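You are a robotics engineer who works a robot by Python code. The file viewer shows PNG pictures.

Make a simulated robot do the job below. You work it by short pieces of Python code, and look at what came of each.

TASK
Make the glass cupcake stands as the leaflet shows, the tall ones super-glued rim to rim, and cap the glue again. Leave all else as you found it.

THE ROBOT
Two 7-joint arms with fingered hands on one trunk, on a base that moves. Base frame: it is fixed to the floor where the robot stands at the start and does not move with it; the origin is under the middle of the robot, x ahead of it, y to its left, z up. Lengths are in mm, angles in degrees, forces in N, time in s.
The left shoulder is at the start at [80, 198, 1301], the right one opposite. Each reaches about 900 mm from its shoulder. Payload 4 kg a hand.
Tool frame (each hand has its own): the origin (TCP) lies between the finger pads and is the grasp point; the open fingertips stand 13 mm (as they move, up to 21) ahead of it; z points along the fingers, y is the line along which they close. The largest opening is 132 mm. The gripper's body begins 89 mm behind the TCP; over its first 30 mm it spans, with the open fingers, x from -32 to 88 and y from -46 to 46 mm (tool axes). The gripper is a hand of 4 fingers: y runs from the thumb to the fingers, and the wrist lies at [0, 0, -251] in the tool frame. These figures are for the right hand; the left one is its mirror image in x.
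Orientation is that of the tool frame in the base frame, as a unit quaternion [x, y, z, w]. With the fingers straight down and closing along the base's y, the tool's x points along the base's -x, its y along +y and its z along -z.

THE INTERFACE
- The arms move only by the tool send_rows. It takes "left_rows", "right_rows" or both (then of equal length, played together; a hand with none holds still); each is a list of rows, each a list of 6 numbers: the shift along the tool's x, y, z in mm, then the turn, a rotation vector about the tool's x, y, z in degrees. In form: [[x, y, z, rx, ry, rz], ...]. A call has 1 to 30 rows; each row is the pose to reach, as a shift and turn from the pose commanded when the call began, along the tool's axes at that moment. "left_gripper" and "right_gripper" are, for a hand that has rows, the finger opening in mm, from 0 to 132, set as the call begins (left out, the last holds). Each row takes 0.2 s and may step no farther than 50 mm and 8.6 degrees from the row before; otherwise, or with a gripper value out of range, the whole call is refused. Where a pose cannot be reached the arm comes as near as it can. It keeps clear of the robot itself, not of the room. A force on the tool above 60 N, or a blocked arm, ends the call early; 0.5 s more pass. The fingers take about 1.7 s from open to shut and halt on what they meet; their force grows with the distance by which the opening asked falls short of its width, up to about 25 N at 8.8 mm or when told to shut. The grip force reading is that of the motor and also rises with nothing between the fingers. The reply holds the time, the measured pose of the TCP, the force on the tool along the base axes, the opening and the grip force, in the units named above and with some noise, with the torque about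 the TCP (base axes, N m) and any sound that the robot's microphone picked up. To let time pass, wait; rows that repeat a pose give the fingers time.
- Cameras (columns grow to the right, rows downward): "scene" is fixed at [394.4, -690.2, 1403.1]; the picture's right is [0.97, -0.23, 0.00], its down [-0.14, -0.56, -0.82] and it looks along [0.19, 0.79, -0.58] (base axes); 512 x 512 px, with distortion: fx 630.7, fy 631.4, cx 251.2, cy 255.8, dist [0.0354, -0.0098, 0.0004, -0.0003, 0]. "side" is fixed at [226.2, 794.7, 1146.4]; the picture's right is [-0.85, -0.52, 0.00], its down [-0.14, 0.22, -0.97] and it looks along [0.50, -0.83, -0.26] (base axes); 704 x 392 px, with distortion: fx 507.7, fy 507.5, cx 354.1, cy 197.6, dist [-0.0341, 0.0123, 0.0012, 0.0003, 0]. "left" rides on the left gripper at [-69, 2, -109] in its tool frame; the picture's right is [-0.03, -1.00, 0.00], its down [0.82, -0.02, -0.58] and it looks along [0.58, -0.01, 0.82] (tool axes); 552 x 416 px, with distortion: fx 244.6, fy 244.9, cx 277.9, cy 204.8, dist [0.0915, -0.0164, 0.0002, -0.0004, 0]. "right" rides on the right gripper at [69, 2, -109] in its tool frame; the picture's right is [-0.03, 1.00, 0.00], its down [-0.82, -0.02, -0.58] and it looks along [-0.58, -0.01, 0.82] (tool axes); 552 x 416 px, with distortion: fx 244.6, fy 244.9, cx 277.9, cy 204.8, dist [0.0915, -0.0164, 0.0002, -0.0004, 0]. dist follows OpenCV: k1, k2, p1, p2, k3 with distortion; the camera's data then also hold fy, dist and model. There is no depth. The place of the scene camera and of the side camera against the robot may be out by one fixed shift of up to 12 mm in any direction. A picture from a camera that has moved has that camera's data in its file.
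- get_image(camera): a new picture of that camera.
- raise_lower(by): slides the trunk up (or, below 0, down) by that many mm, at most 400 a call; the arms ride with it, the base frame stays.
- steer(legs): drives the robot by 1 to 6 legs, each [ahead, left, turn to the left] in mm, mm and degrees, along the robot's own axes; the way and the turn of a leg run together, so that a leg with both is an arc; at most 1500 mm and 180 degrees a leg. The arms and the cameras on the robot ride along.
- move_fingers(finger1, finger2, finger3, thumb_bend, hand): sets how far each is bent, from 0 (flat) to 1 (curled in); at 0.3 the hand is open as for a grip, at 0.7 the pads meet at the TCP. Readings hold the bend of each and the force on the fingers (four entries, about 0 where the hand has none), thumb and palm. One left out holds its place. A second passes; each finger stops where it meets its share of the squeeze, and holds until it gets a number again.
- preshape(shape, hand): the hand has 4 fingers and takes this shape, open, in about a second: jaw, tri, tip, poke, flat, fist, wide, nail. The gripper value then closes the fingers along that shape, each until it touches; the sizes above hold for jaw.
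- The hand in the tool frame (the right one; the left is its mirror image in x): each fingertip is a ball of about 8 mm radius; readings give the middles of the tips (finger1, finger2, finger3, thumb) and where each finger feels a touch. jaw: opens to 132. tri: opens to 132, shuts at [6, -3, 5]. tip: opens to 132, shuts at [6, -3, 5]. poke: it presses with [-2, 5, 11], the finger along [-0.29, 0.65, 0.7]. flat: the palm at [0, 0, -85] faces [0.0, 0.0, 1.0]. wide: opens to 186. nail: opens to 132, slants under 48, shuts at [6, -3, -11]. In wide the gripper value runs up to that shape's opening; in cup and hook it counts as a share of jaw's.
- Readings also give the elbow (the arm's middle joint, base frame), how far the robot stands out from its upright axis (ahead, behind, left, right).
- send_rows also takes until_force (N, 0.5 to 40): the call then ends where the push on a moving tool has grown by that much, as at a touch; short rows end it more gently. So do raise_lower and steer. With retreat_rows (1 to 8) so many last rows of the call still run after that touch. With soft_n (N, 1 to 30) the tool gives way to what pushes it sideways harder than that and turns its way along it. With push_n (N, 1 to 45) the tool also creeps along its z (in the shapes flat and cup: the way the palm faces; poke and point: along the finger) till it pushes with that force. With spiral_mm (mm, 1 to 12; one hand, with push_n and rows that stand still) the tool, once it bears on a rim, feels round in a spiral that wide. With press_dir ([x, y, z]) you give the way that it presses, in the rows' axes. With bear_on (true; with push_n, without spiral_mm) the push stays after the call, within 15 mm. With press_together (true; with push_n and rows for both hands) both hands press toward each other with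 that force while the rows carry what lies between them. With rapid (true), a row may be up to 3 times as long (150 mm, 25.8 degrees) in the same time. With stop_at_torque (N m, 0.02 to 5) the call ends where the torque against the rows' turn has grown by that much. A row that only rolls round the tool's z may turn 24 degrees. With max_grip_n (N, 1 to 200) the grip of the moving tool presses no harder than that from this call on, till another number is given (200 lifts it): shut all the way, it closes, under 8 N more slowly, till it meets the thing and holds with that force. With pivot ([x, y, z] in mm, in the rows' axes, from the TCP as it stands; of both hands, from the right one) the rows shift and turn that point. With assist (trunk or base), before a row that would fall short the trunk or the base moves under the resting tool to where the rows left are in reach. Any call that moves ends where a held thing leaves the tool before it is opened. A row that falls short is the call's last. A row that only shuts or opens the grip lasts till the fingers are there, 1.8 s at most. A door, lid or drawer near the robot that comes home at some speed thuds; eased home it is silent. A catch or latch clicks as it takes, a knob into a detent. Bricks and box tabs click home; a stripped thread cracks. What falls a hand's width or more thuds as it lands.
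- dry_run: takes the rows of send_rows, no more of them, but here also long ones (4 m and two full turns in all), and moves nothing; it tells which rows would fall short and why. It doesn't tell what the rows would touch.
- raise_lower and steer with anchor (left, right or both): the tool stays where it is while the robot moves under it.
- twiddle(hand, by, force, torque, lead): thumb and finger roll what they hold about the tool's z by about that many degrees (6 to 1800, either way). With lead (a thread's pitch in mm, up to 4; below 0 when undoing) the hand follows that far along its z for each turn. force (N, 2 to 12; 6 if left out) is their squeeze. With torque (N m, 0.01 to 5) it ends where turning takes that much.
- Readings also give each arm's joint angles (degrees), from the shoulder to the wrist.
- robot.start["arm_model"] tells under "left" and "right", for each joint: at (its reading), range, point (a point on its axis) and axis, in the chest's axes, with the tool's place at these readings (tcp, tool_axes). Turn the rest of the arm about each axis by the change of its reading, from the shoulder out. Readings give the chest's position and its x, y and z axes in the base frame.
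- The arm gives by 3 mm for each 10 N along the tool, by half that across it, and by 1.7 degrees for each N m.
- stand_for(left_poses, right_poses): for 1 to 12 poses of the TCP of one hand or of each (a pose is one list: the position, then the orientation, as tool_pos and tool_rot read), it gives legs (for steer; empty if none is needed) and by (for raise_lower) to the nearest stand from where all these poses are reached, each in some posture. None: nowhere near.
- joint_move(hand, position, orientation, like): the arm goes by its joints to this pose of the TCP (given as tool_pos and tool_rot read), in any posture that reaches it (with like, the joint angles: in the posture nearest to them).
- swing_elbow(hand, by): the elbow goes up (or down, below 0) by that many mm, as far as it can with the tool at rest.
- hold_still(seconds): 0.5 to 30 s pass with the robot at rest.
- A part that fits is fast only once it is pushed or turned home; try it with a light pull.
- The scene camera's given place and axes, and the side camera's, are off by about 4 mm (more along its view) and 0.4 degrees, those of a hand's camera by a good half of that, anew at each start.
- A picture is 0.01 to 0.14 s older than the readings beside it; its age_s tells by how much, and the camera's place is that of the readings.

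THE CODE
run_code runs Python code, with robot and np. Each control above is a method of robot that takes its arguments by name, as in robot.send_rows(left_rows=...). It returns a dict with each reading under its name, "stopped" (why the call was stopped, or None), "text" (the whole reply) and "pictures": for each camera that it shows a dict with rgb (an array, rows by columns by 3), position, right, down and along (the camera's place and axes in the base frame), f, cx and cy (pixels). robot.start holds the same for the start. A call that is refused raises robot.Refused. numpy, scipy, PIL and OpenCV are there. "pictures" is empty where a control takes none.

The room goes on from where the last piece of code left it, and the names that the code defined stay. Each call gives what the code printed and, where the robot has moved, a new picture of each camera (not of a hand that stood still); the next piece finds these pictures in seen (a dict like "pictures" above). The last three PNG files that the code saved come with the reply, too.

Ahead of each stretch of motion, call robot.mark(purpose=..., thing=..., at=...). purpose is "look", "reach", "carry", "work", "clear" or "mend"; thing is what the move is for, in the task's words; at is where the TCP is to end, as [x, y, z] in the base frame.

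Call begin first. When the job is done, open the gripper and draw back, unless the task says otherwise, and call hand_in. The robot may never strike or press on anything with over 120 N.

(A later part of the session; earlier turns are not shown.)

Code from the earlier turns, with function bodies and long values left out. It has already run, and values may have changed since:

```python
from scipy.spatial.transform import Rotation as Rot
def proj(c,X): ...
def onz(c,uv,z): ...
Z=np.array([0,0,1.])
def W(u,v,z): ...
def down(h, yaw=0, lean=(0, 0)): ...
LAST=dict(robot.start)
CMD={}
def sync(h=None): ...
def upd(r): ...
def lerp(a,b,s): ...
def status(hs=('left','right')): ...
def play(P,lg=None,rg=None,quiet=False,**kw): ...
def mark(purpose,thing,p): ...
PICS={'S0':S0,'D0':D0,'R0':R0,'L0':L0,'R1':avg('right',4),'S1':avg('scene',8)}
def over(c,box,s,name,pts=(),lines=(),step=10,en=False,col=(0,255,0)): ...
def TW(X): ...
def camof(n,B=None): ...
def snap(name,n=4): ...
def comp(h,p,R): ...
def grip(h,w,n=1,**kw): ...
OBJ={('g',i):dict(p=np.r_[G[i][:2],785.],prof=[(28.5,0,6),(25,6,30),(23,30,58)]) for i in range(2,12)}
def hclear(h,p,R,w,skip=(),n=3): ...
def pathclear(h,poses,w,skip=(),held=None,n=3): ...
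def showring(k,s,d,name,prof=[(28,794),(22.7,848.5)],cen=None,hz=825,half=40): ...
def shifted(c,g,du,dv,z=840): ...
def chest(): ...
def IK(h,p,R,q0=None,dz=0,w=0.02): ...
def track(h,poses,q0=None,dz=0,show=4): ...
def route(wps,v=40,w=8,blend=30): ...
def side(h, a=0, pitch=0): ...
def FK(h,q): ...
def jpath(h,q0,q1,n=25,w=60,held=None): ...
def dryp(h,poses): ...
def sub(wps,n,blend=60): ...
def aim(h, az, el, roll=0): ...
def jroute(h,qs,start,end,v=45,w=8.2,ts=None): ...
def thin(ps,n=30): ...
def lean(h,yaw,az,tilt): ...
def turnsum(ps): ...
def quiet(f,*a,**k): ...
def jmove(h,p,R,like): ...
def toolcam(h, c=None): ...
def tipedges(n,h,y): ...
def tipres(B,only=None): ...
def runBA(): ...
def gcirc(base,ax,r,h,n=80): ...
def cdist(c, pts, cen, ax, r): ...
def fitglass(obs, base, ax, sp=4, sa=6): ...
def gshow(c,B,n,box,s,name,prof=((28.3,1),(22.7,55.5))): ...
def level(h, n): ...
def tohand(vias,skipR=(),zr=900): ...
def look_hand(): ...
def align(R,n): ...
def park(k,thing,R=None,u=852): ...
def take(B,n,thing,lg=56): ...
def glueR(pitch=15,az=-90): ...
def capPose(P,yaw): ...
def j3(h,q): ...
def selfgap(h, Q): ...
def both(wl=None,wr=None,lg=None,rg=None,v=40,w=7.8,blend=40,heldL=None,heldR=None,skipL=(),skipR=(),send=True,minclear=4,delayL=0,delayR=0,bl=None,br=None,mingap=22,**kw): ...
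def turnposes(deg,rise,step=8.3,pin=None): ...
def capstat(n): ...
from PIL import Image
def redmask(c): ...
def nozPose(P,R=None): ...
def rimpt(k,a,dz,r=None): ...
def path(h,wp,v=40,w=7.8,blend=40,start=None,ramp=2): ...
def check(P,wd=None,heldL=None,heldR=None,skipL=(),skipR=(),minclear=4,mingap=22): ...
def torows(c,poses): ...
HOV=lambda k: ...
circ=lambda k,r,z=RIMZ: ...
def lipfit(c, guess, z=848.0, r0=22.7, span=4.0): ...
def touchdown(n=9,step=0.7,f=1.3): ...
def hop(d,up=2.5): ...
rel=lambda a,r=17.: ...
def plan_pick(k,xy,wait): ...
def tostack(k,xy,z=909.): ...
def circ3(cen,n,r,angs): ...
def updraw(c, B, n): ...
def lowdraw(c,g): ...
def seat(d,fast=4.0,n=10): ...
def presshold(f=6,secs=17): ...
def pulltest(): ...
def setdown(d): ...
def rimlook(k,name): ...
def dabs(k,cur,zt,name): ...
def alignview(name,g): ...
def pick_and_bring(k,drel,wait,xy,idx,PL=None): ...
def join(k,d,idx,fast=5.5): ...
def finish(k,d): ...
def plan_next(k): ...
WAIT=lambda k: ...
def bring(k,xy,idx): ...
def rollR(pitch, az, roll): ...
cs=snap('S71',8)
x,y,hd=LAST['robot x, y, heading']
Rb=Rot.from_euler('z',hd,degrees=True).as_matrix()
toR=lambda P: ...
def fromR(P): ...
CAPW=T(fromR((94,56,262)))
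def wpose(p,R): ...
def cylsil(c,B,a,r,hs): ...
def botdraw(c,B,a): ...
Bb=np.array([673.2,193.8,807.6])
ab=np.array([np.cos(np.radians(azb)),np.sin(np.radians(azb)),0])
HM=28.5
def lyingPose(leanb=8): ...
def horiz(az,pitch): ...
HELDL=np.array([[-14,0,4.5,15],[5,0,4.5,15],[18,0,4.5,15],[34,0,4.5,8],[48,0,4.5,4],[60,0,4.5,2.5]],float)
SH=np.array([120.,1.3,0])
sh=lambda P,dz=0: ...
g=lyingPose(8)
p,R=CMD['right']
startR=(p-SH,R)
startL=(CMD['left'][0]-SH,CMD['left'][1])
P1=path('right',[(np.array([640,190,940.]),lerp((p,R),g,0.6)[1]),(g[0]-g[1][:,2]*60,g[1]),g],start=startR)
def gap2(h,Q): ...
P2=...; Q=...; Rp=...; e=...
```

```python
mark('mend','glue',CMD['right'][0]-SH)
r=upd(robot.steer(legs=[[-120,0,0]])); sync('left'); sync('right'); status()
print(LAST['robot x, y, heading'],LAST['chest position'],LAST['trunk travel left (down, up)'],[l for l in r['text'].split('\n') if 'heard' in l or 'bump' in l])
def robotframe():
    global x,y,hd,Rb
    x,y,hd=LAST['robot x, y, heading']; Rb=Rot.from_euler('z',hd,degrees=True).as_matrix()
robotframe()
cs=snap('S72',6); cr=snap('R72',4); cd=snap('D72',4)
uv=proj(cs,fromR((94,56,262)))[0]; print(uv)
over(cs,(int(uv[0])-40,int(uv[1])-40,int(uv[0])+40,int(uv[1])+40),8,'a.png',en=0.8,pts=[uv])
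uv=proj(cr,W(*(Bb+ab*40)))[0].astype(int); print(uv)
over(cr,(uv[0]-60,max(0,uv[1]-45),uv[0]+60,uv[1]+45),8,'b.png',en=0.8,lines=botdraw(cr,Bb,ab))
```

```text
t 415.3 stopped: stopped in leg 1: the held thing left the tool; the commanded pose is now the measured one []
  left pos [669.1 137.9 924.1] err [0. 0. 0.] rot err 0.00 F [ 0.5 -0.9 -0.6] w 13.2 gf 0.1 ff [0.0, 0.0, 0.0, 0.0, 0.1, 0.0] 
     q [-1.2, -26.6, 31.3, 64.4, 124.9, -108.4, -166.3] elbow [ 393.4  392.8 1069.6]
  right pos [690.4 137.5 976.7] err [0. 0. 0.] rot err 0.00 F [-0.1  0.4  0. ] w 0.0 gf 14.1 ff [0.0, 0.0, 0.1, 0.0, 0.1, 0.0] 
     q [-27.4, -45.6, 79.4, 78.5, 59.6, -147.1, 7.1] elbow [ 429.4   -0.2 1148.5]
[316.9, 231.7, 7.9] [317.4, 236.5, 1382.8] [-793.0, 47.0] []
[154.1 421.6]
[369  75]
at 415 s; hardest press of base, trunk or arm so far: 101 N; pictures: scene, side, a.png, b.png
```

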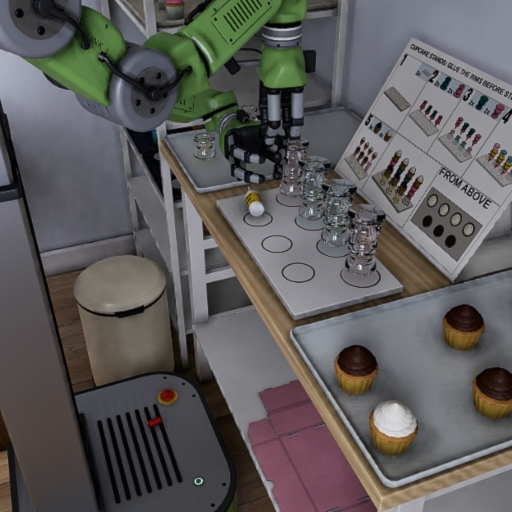

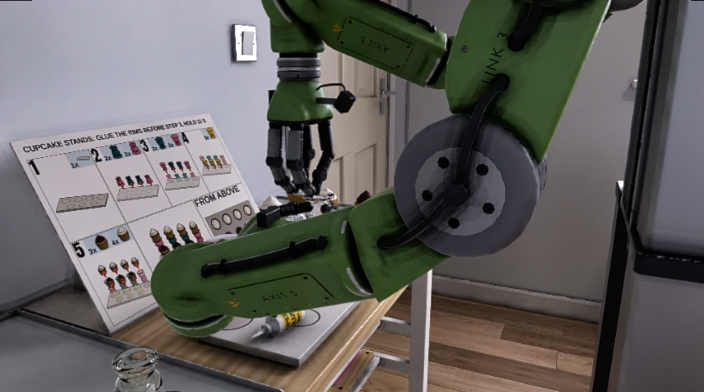

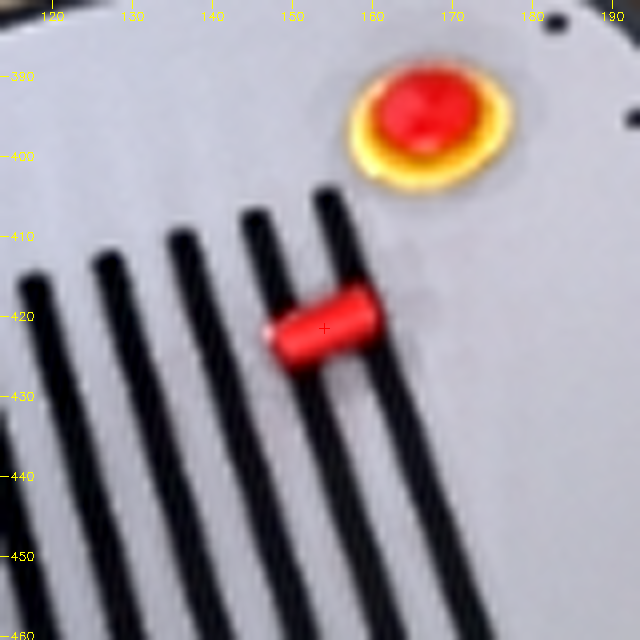

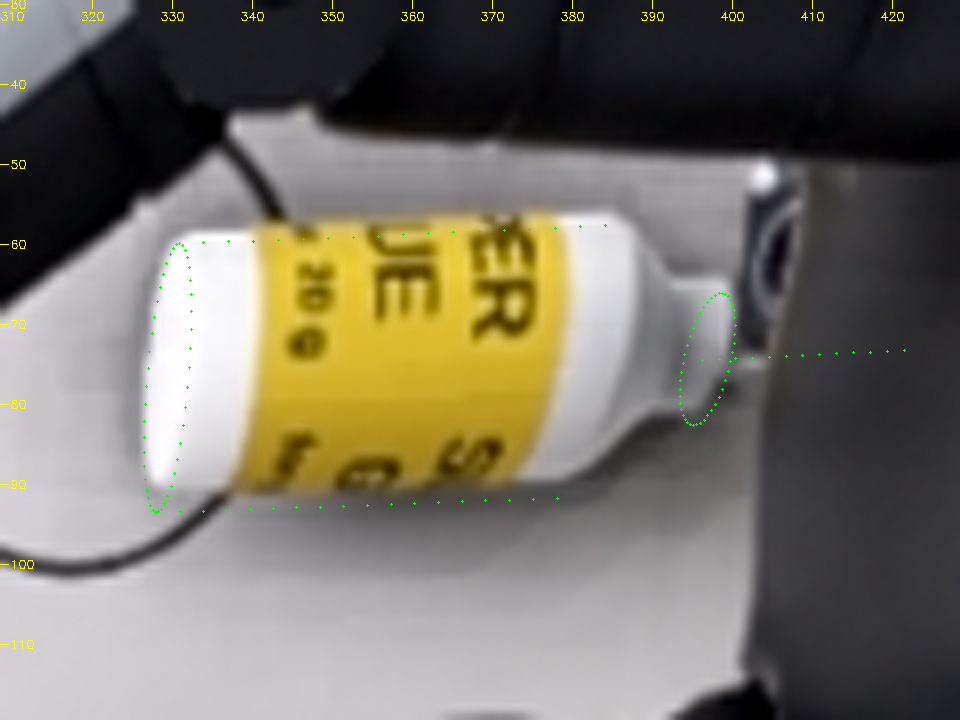

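```python
r=upd(robot.steer(legs=[[-120,0,0]])); sync('left'); sync('right'); status()
print(LAST['robot x, y, heading'],LAST['chest position'],LAST['trunk travel left (down, up)'],[l for l in r['text'].split('\n') if 'heard' in l or 'bump' in l])
robotframe()
cs=snap('S72',6); cr=snap('R72',4); cd=snap('D72',4)
uv=proj(cs,fromR((94,56,262)))[0]; print(uv)
over(cs,(int(uv[0])-40,int(uv[1])-40,int(uv[0])+40,int(uv[1])+40),8,'a.png',en=0.8,pts=[uv])
uv=proj(cr,W(*(Bb+ab*40)))[0].astype(int); print(uv)
over(cr,(uv[0]-60,max(0,uv[1]-45),uv[0]+60,uv[1]+45),8,'b.png',en=0.8,lines=botdraw(cr,Bb,ab))
```

```text
t 417.2 stopped: None []
  left pos [547.  136.1 925.2] err [0. 0. 0.] rot err 0.00 F [-0.  -0.2 -0.2] w 13.2 gf 0.0 ff [0.1, 0.1, 0.0, 0.0, 0.0, 0.1] 
     q [-1.2, -26.6, 31.3, 64.4, 124.9, -108.4, -166.3] elbow [ 277.6  391.2 1065.4]
  right pos [568.  136.1 976. ] err [0. 0. 0.] rot err 0.00 F [ 0.1 -0.9  0.6] w 0.0 gf 14.5 ff [0.0, 0.0, 0.0, 0.1, 0.0, 0.0] 
     q [-27.4, -45.6, 79.3, 78.6, 59.5, -147.1, 7.1] elbow [ 305.8   -3.  1146.1]
[200.1, 221.4, 7.3] [194.5, 219.6, 1382.5] [-792.0, 48.0] []
[102.9 435.5]
[369 178]
at 417 s; hardest press of base, trunk or arm so far: 101 N; pictures: scene, right, left, side, a.png, b.png
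```

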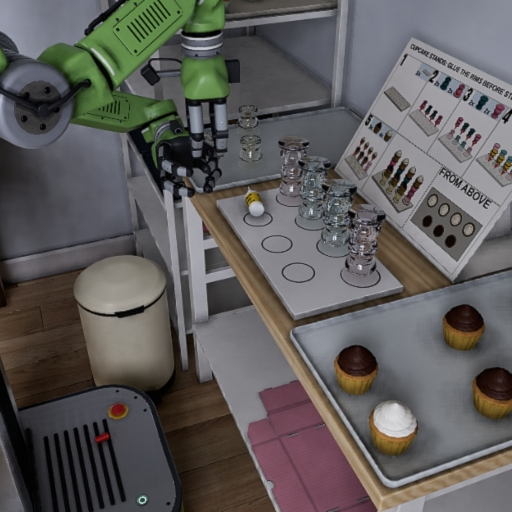

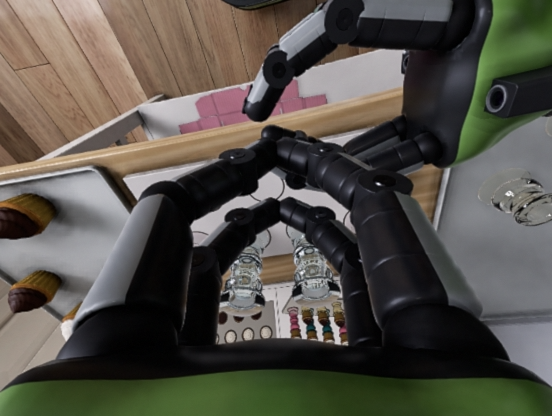

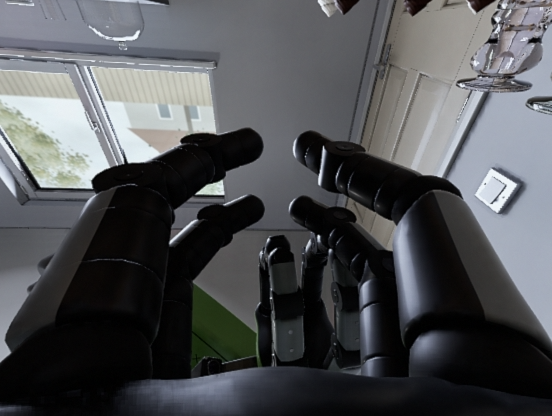

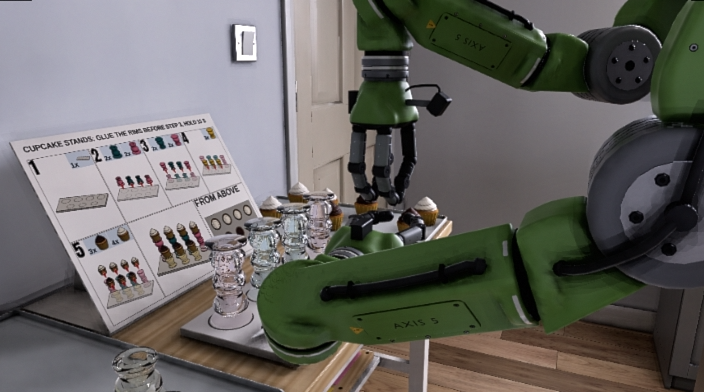

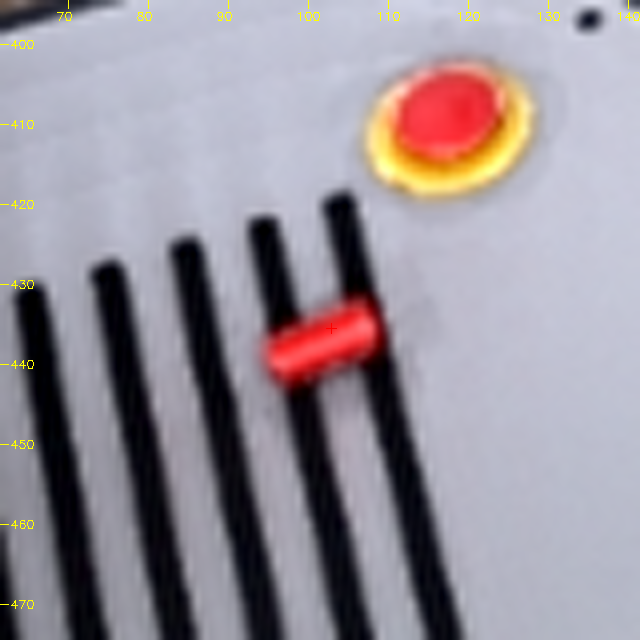

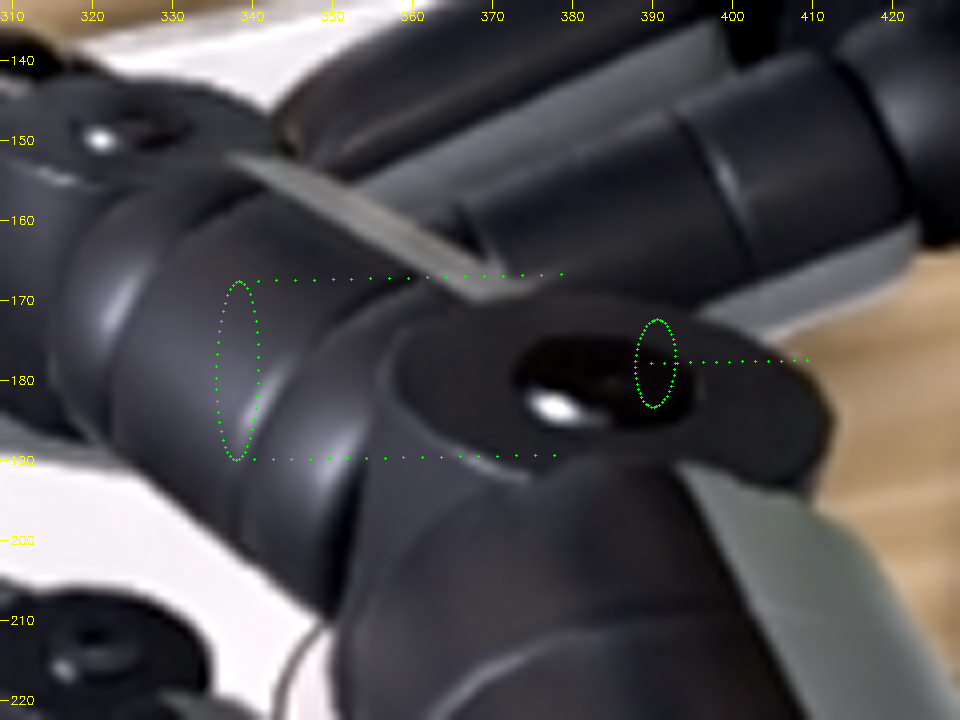

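```python
def robotframe():
    global x,y,hd,Rb
    x,y=LAST['chest position'][:2]; ax=np.array(LAST['chest axes'])[0]; hd=np.degrees(np.arctan2(ax[1],ax[0])); Rb=Rot.from_euler('z',hd,degrees=True).as_matrix()
robotframe(); print(x,y,hd)
for z in (245,250,255):
    a=toR(onz(cs,(103.7,419.5),z)); e_=toR(onz(cs,(122.3,500),z)); print(z,a,e_,'cap',toR(onz(cs,(102,437.3),z+7.3)))
eL=(np.array([700,440,935.]),down('left',-30)); s0=CMD['left']; Ra=rollR(15,-98,140)
PL=path('left',[(s0[0]+[25,60,5],lerp(s0,(s0[0],Ra),0.4)[1]),(np.array([620,270,960.]),Ra),(np.array([680,360,965.]),lerp((s0[0],Ra),eL,0.5)[1]),eL],w=8.2)
g=lyingPose(8); p,R=CMD['right']
PR=[CMD['right']]*5+path('right',[(np.array([630,170,960.]),lerp((p,R),g,0.5)[1]),(g[0]-g[1][:,2]*100+[-8,-10,0],lerp((p,R),g,0.95)[1]),(g[0]-g[1][:,2]*48,g[1])],w=8.2)
P={'left':PL,'right':PR}; ok,dm=check(P,wd={'right':38,'left':56}); print(ok,dm)
print(gap2('left',quiet(track,'left',P['left'])).min(),gap2('right',quiet(track,'right',P['right'])).min())
```

```text
194.5 219.6 7.469696550372504
245 [110.  117.4 245. ] [ 108.5 -108.   245. ] cap [ 97.3  61.  252.3]
250 [109.9 112.8 250. ] [ 108.4 -111.6  250. ] cap [ 97.2  56.7 257.3]
255 [109.8 108.3 255. ] [ 108.3 -115.1  255. ] cap [ 97.2  52.4 262.3]
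left 19 rows [(46.0, 'rack'), (59.5, 'table'), (61.2, ('g', 2))] column gap 34 end q [   7.  -11.   51.   70.   56. -143.  -71.]
right 19 rows [(6.0, ('g', 8)), (28.0, ('b', 0)), (37.6, ('g', 6))] column gap 62 end q [ -35.  -14.   59.   48.   28. -106.   79.]
hand to hand min 10.0 at row 0 end 61.0
['every row is in reach']
True 9.61945892224201
34.77106589808392 75.49616512837818
at 417 s; hardest press of base, trunk or arm so far: 101 N; pictures: scene, side
```

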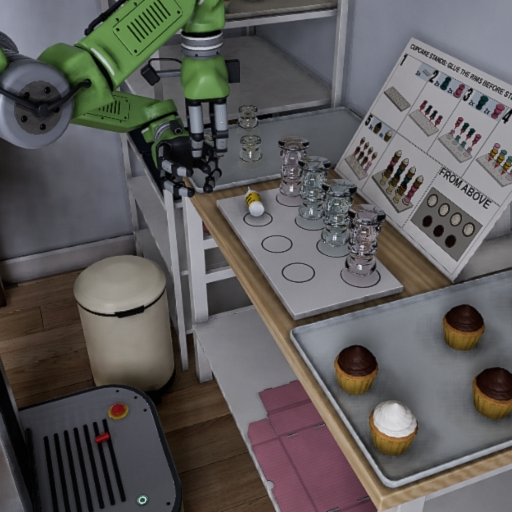

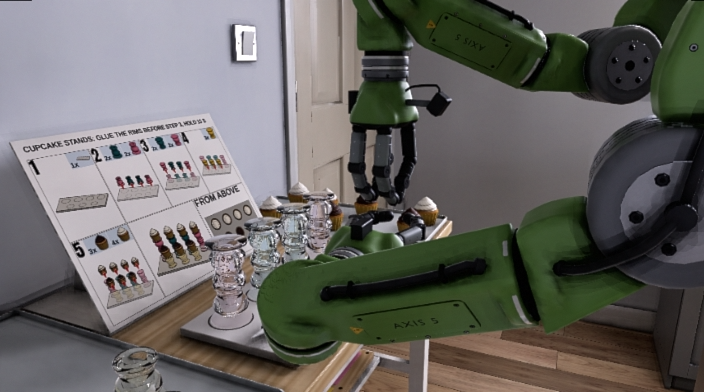

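```python
PR=[CMD['right']]*5+path('right',[(np.array([625,170,960.]),lerp((p,R),g,0.5)[1]),(g[0]-g[1][:,2]*100+[-14,-10,0],lerp((p,R),g,0.95)[1]),(g[0]-g[1][:,2]*48+[-5,0,0],g[1])],w=8.2)
P={'left':PL,'right':PR}; ok,dm=check(P,wd={'right':38,'left':56}); assert ok
mark('mend','glue',g[0])
r=play(P,lg=56,rg=38); print([l for l in r['text'].split('\n') if 'leant' in l or 'heard' in l])
cr=snap('R73',5); cs=snap('S73',5); cd=snap('D73',5); cl=snap('L73',3)
def botdraw(c,B,a,r=14.2):
    A=np.arange(0,360,8); cir=lambda h,r:proj(c,TW(circ3(B+a*h,a,r,A)))
    return cylsil(c,B,a,r,np.arange(0,53,3))+[cir(0,r),cir(66.5,7),proj(c,TW([B+a*h for h in np.arange(66,91,2)]))]
over(cr,(235,60,335,220),6,'a.png',en=0.8,lines=botdraw(cr,Bb,ab))
Image.fromarray(np.hstack([over(cs,(220,140,310,230),8,None,en=0.8,lines=botdraw(cs,Bb,ab)),over(cd,(225,260,315,350),8,None,en=0.8,lines=botdraw(cd,Bb,ab))])).save('b.png')
```

```text
left 19 rows [(46.0, 'rack'), (59.5, 'table'), (61.2, ('g', 2))] column gap 34 end q [   7.  -11.   51.   70.   56. -143.  -71.]
right 19 rows [(11.0, ('g', 8)), (28.8, ('b', 0)), (41.1, ('g', 6))] column gap 61 end q [ -35.  -15.   60.   49.   28. -107.   80.]
hand to hand min 10.0 at row 0 end 62.0
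['every row is in reach']
t 421.8 stopped: None []
  left pos [701.6 442.7 935.1] err [1.6 2.7 0.1] rot err 0.11 F [-0.6  0.2  1. ] w 55.0 gf 0.0 ff [0.0, 0.1, 0.1, 0.1, 0.0, 0.0] 
     q [6.8, -12.4, 53.3, 69.5, 56.1, -143.0, -70.9] elbow [ 402.3  404.2 1114.6]
  right pos [667.  224.9 860. ] err [0.7 1.7 0.4] rot err 0.49 F [ 0.1 -0.  -0.1] w 38.0 gf 0.1 ff [0.0, 0.1, 0.0, 0.0, 0.0, 0.0] 
     q [-35.2, -16.9, 62.1, 48.0, 28.2, -106.6, 79.9] elbow [ 381.2   54.  1126.3]
[]
at 422 s; hardest press of base, trunk or arm so far: 101 N; pictures: scene, right, left, side, a.png, b.png
```

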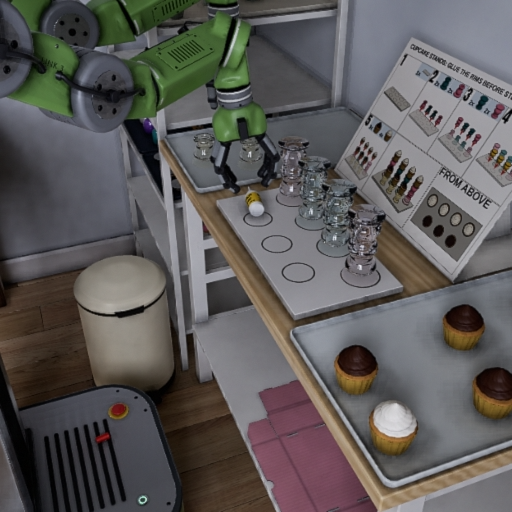

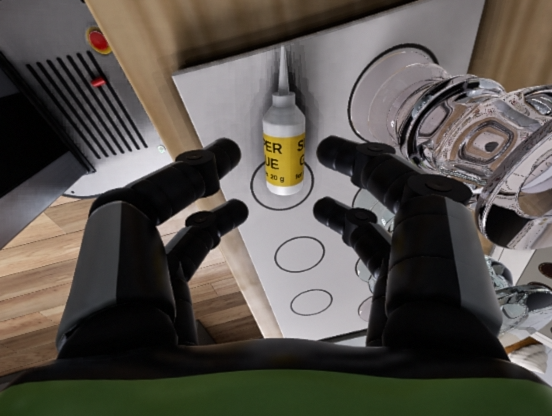

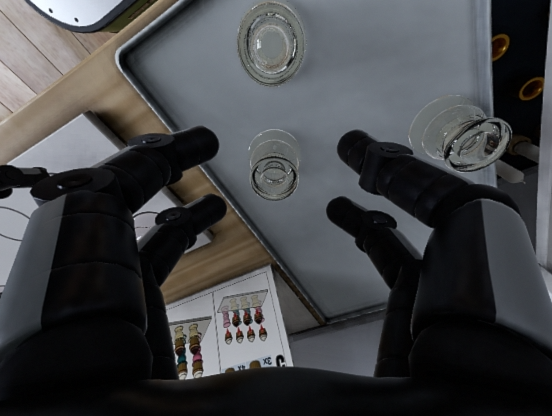

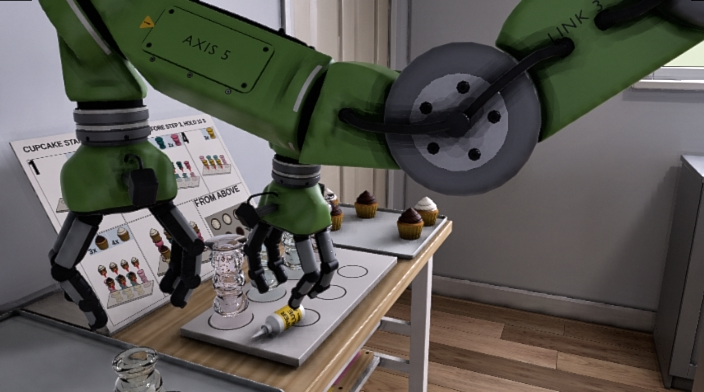

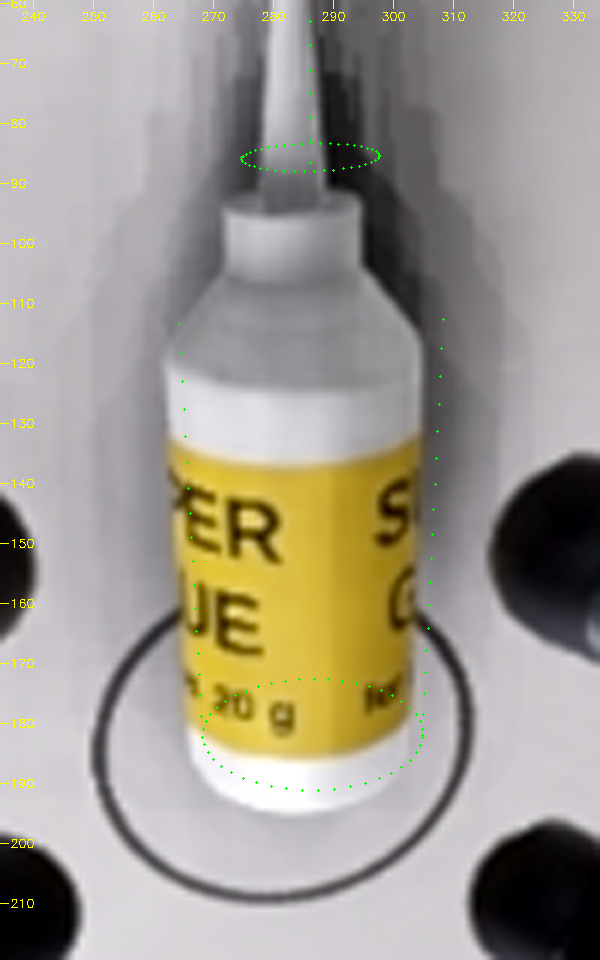

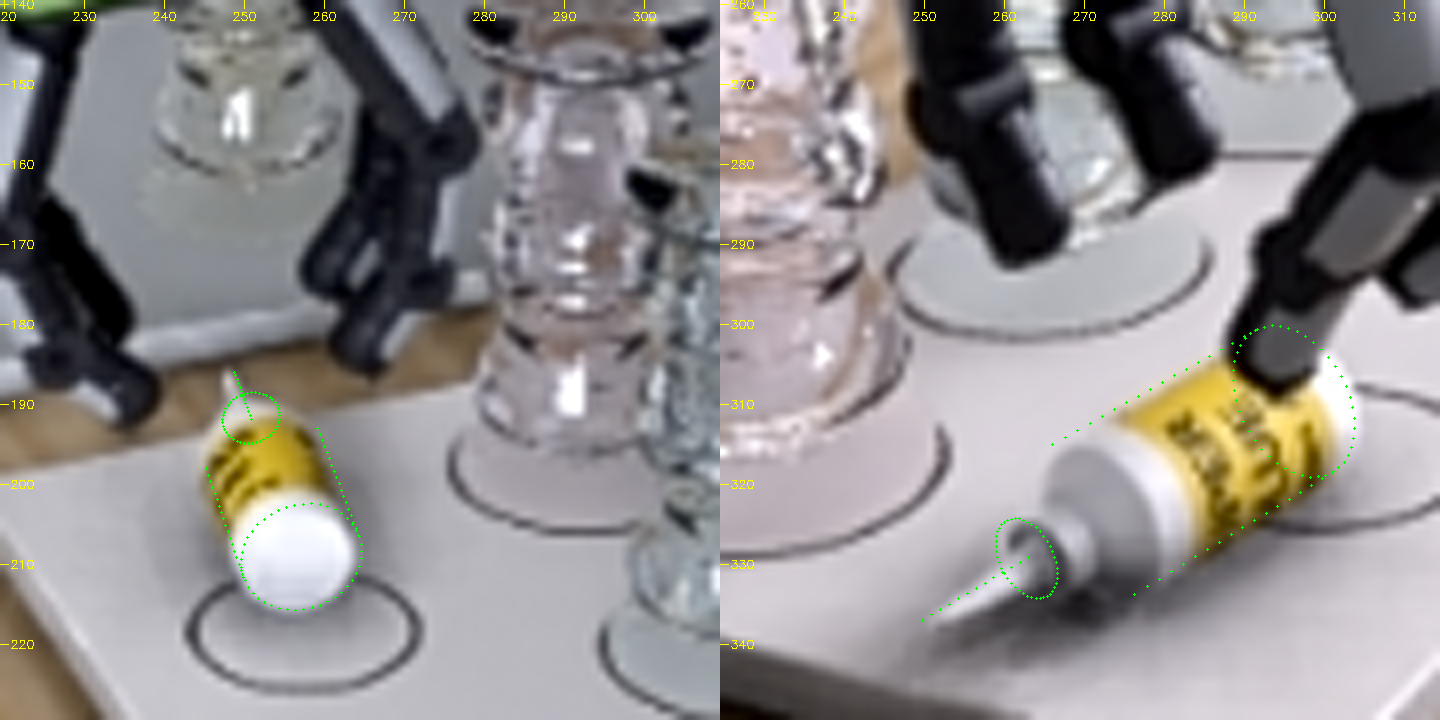

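```python
Bb=np.array([671.0,190.9,807.7]); azb=79.6; ab=np.array([np.cos(np.radians(azb)),np.sin(np.radians(azb)),0]); HM=27.7
g=lyingPose(8); tgt=comp('right',*g); print(g[0],tgt[0])
p,R=CMD['right']
play({'right':path('right',[(tgt[0]-tgt[1][:,2]*16,tgt[1]),tgt],v=14,blend=8)},quiet=True)
grip('right',0,n=2,max_grip_n=4.5)
cr=snap('R74',4); pr,Rr_=PICS['R74']['tool']['right']
over(cr,(225,60,335,250),5,'a.png',en=0.8,lines=botdraw(cr,pr+Rr_@np.array([-HM,0,4.6]),Rr_[:,0]))
print(LAST['right_touch'])
```

```text
[675.4 218.3 812.2] [674.7 216.5 811.7]
t 424.6 stopped: None []
  right pos [675.  215.7 812.6] err [ 0.4 -0.8  0.9] rot err 0.53 F [0.4 0.3 0.2] w 23.4 gf 4.0 ff [4.7, 4.1, 3.9, 0.0, 5.0, 0.1] 
     q [-33.6, -12.9, 54.4, 45.2, 23.9, -97.0, 74.1] elbow [ 387.3   54.3 1114.1]
   tips [[17.7, 21.3, 4.4], [-18.2, 20.1, 4.6], [-17.8, -19.2, 4.8], [18.9, -17.8, 4.9]]
[[19.6, 15.7, 6.0], [-18.3, 14.1, 5.9], [-18.8, -12.9, 4.2], [19.8, -12.5, 5.0]]
at 425 s; hardest press of base, trunk or arm so far: 101 N; pictures: scene, right, side, a.png
```

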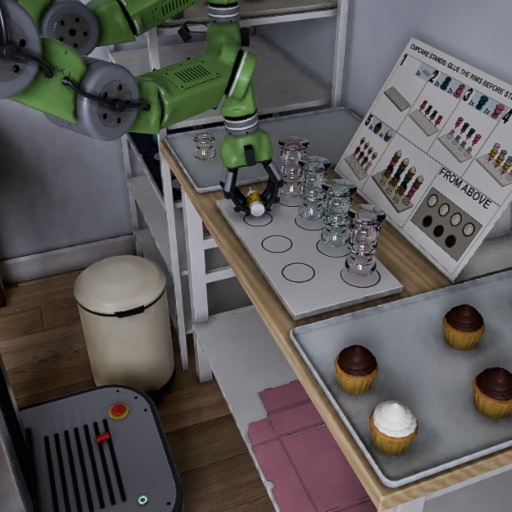

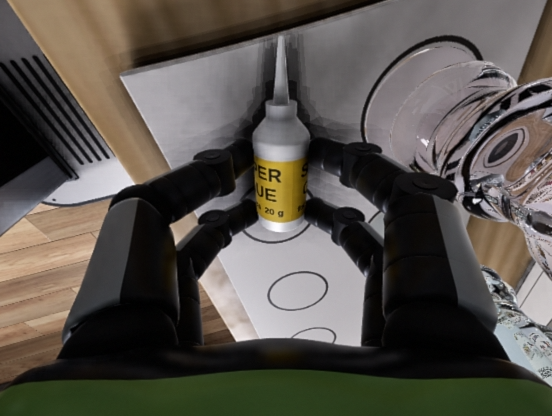

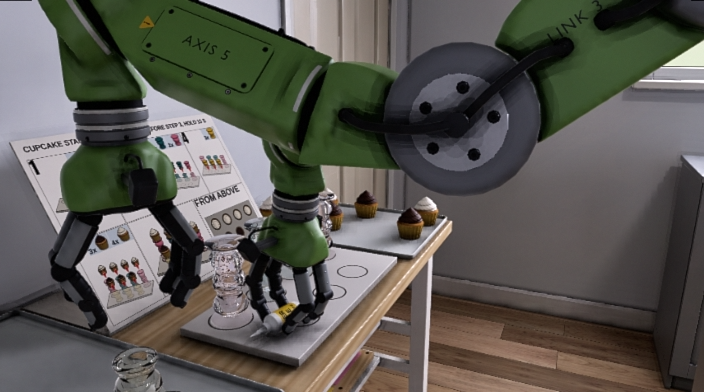

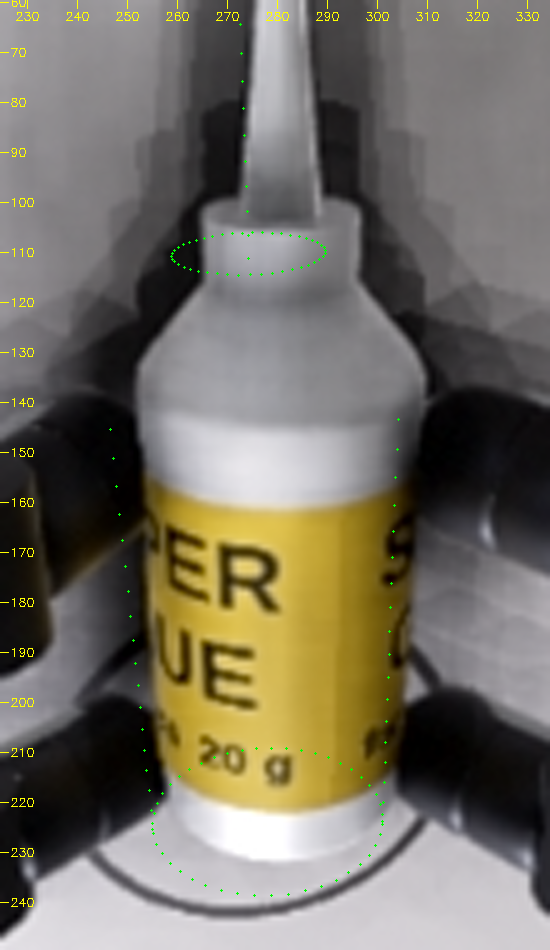

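```python
HM=23.3; del OBJ[('b',0)]
HELDL=np.array([[-9,0,4.5,14.5],[8,0,4.5,14.5],[22,0,4.5,14.5],[38,0,4.5,8],[52,0,4.5,4],[65,0,4.5,2.5]],float)
BP=np.array([651.,18.]); Rp=horiz(55,9); e=(np.array([*BP,793.5+10])+Rp[:,0]*HM-Rp[:,2]*4.5,Rp)
s=CMD['right']; Rv=horiz(85,18)
P2=path('right',[(s[0]-s[1][:,2]*40+[-4,0,0],s[1]),(np.array([658,218,875.]),lerp(s,(s[0],Rv),0.55)[1]),(np.array([658,150,872.]),Rv),(e[0]+[3,8,24],lerp((s[0],Rv),e,0.85)[1]),e],v=34)
P={'right':P2}; ok,dm=check(P,heldR=HELDL,skipR=['table']); print(gap2('right',quiet(track,'right',P2)).min(),[round(pathclear('right',[q],27,list(OBJ),HELDL,n=1)[0][0]) for q in P2])
assert ok
mark('mend','glue',e[0]-Z*8)
r=play(P); print([l for l in r['text'].split('\n') if 'leant' in l or 'heard' in l])
cr=snap('R75',4); cs=snap('S75',5); cd=snap('D75',5); pr,Rr_=PICS['R75']['tool']['right']
Image.fromarray(np.hstack([over(camof('R74'),(235,20,325,250),4,None,en=0.8),over(cr,(235,20,325,250),4,None,en=0.8)])).save('a.png')
Image.fromarray(np.hstack([over(cs,(220,200,330,330),6,None,en=0.8),over(cd,(310,190,460,320),6,None,en=0.8)])).save('b.png')
```

```text
right 17 rows [(12.3, ('g', 8)), (23.3, ('g', 6)), (35.2, ('g', 7))] column gap 29 end q [  42.  -14.   32.   38.  114. -110.    0.]
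hand to hand min 73.0 at row 1 end 356.0
['every row is in reach']
38.0777064788668 [10, 30, 42, 46, 50, 53, 54, 55, 54, 53, 52, 48, 39, 33, 18, 9, 5]
t 429.1 stopped: None []
  right pos [653.8  15.8 825.9] err [ 3.2 -1.5 -1.3] rot err 0.30 F [0.1 0.4 0.1] w 23.4 gf 4.8 ff [4.5, 3.8, 3.4, 0.1, 4.8, 0.0] 
     q [42.0, -14.4, 33.6, 35.8, 114.1, -110.0, -0.1] elbow [ 339.9  -34.1 1072.2]
[]
at 429 s; hardest press of base, trunk or arm so far: 101 N; pictures: scene, right, side, a.png, b.png
```

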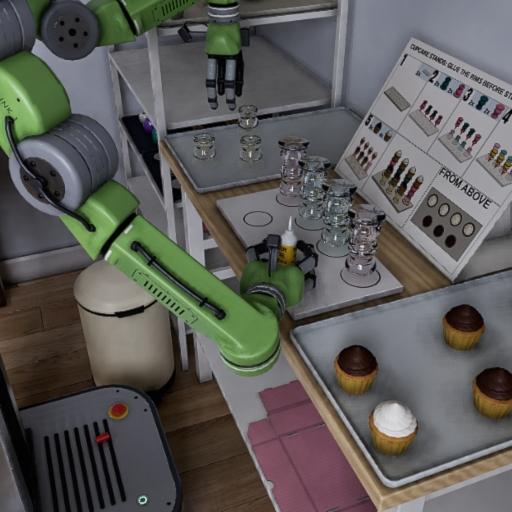

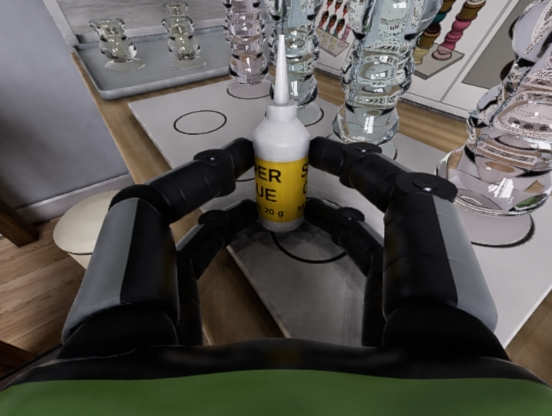

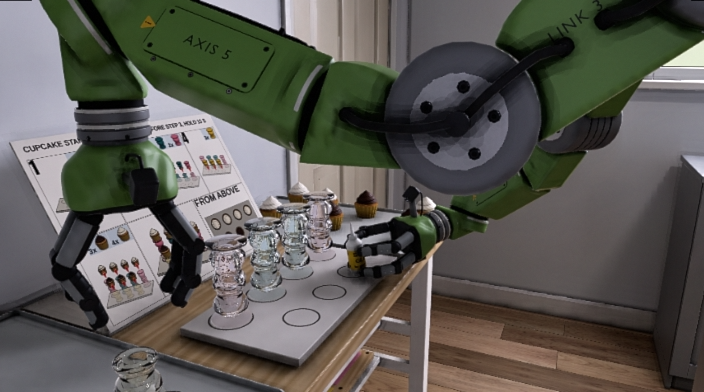

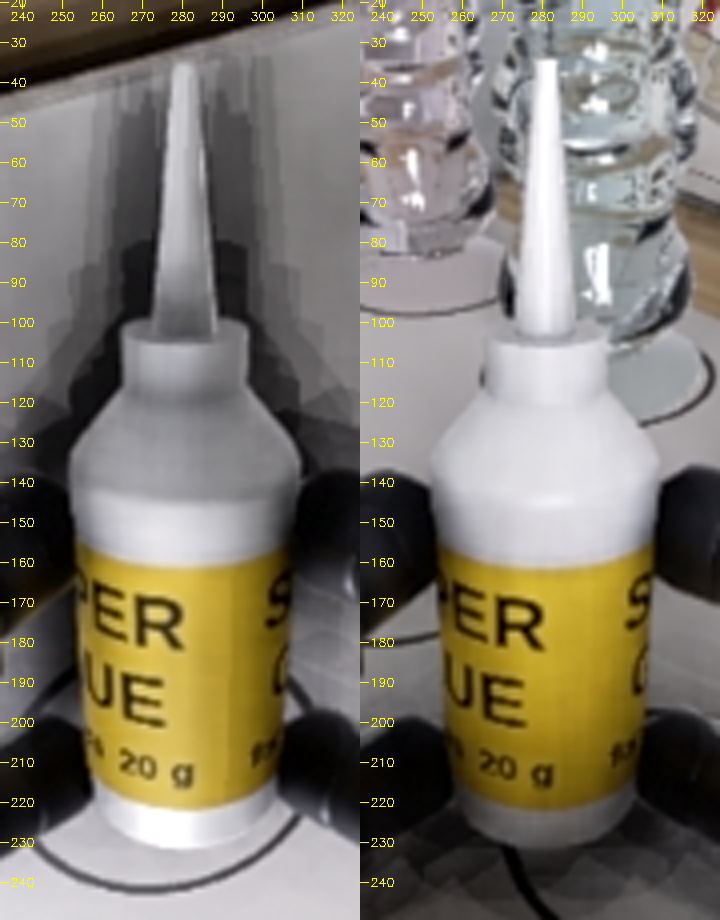

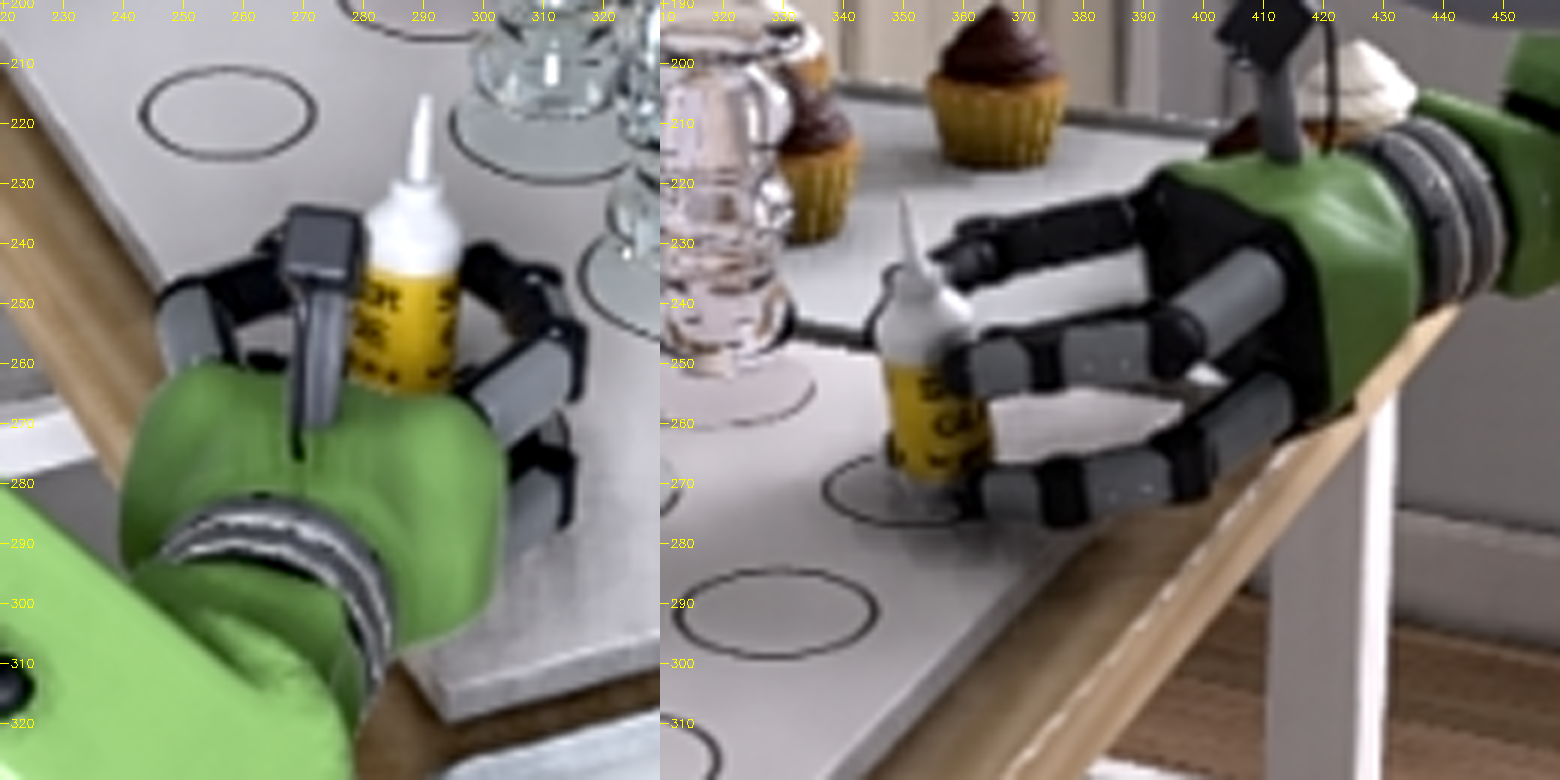

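```python
p,R=CMD['right']; R2=horiz(55,7)@(Rp.T@R)
poses=[(p-Z*1.5,lerp((p,R),(p,R2),0.5)[1]),(p-Z*3,R2)]+[(p-Z*(3+0.7*(i+1)),R2) for i in range(11)]
r=play({'right':poses},until_force=1.5)
cr=snap('R76',4); cd=snap('D76',5); print(LAST['right_touch'])
Image.fromarray(np.hstack([over(cr,(235,20,325,250),3,None,en=0.8),over(cd,(320,210,435,325),6,None,en=0.8)])).save('a.png')
```

```text
t 432.0 stopped: stopped in row 12 (right hand): the force on the tool changed by as much as was asked; the commanded pose now lies on the row's line, as far along as the tool got []
  right pos [651.4  16.3 820.7] err [0. 0. 0.] rot err 0.00 F [ 0.3 -0.8  1.2] w 22.1 gf 4.5 ff [3.9, 4.6, 4.2, 0.0, 4.2, 0.0] 
     q [42.4, -10.6, 29.8, 32.3, 116.2, -111.3, -2.6] elbow [ 346.2  -43.7 1070.4]
[[18.9, 15.1, 5.6], [-19.2, 15.5, 5.1], [-19.5, -14.0, 5.1], [19.3, -13.0, 5.1]]
at 432 s; hardest press of base, trunk or arm so far: 101 N; pictures: scene, right, side, a.png
```

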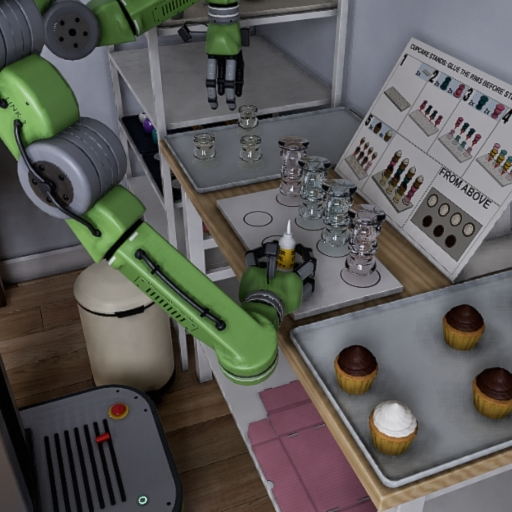

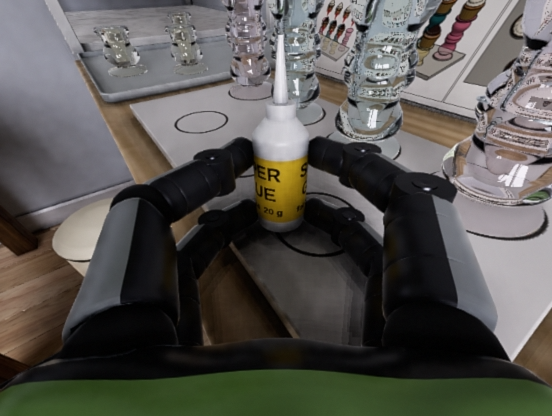

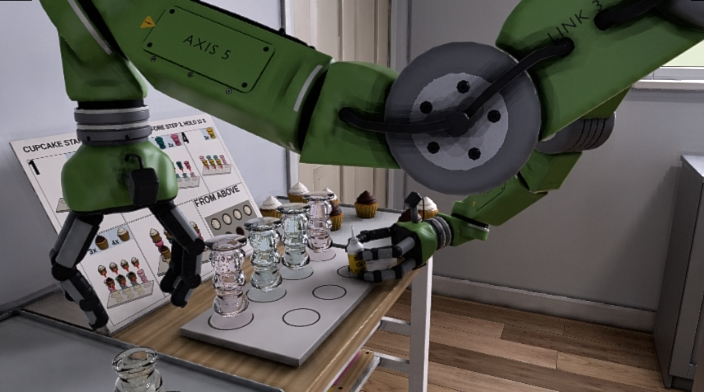

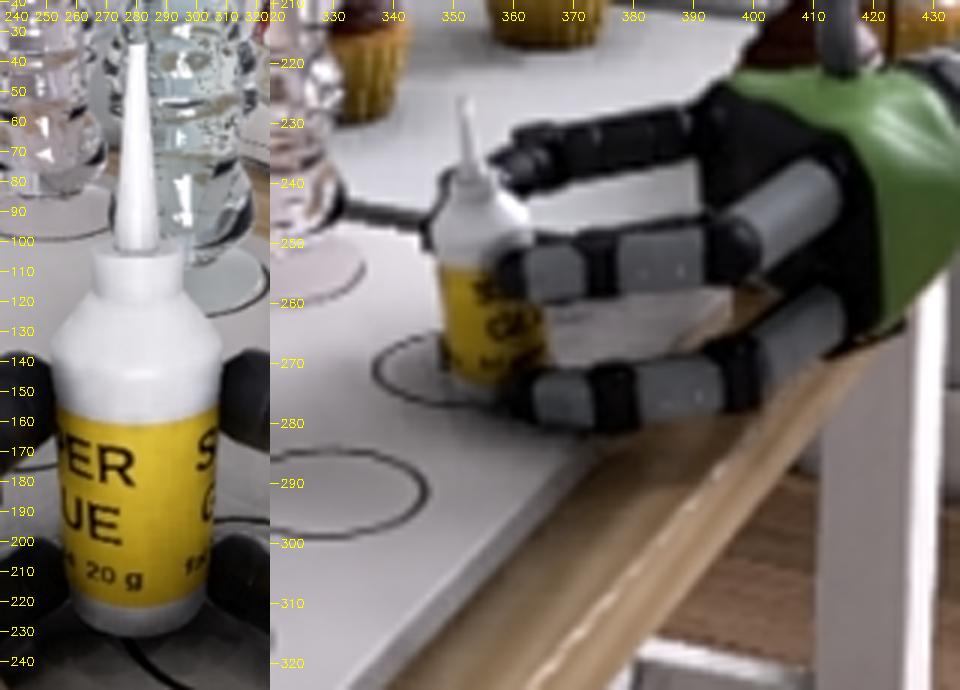

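```python
mark('clear','glue',CMD['right'][0])
grip('right',34,n=3)
cr=snap('R77',4); cd=snap('D77',5); cs=snap('S77',5)
Image.fromarray(np.hstack([over(cr,(235,20,325,250),3,None,en=0.8),over(cd,(320,210,435,325),6,None,en=0.8)])).save('a.png')
```

```text
t 433.9 stopped: None []
  right pos [651.4  18.5 820.3] err [-0.   2.2 -0.4] rot err 0.16 F [-1.1 -0.3  2.1] w 32.9 gf 0.1 ff [0.0, 0.9, 0.7, 0.0, 0.0, 0.0] 
     q [42.2, -10.6, 29.7, 32.3, 116.2, -111.1, -2.8] elbow [ 346.2  -43.7 1070.4]
   tips [[17.7, 24.4, 5.4], [-17.5, 27.6, 5.5], [-17.7, -26.6, 6.4], [19.3, -23.5, 6.5]]
at 434 s; hardest press of base, trunk or arm so far: 101 N; pictures: scene, right, side, a.png
```

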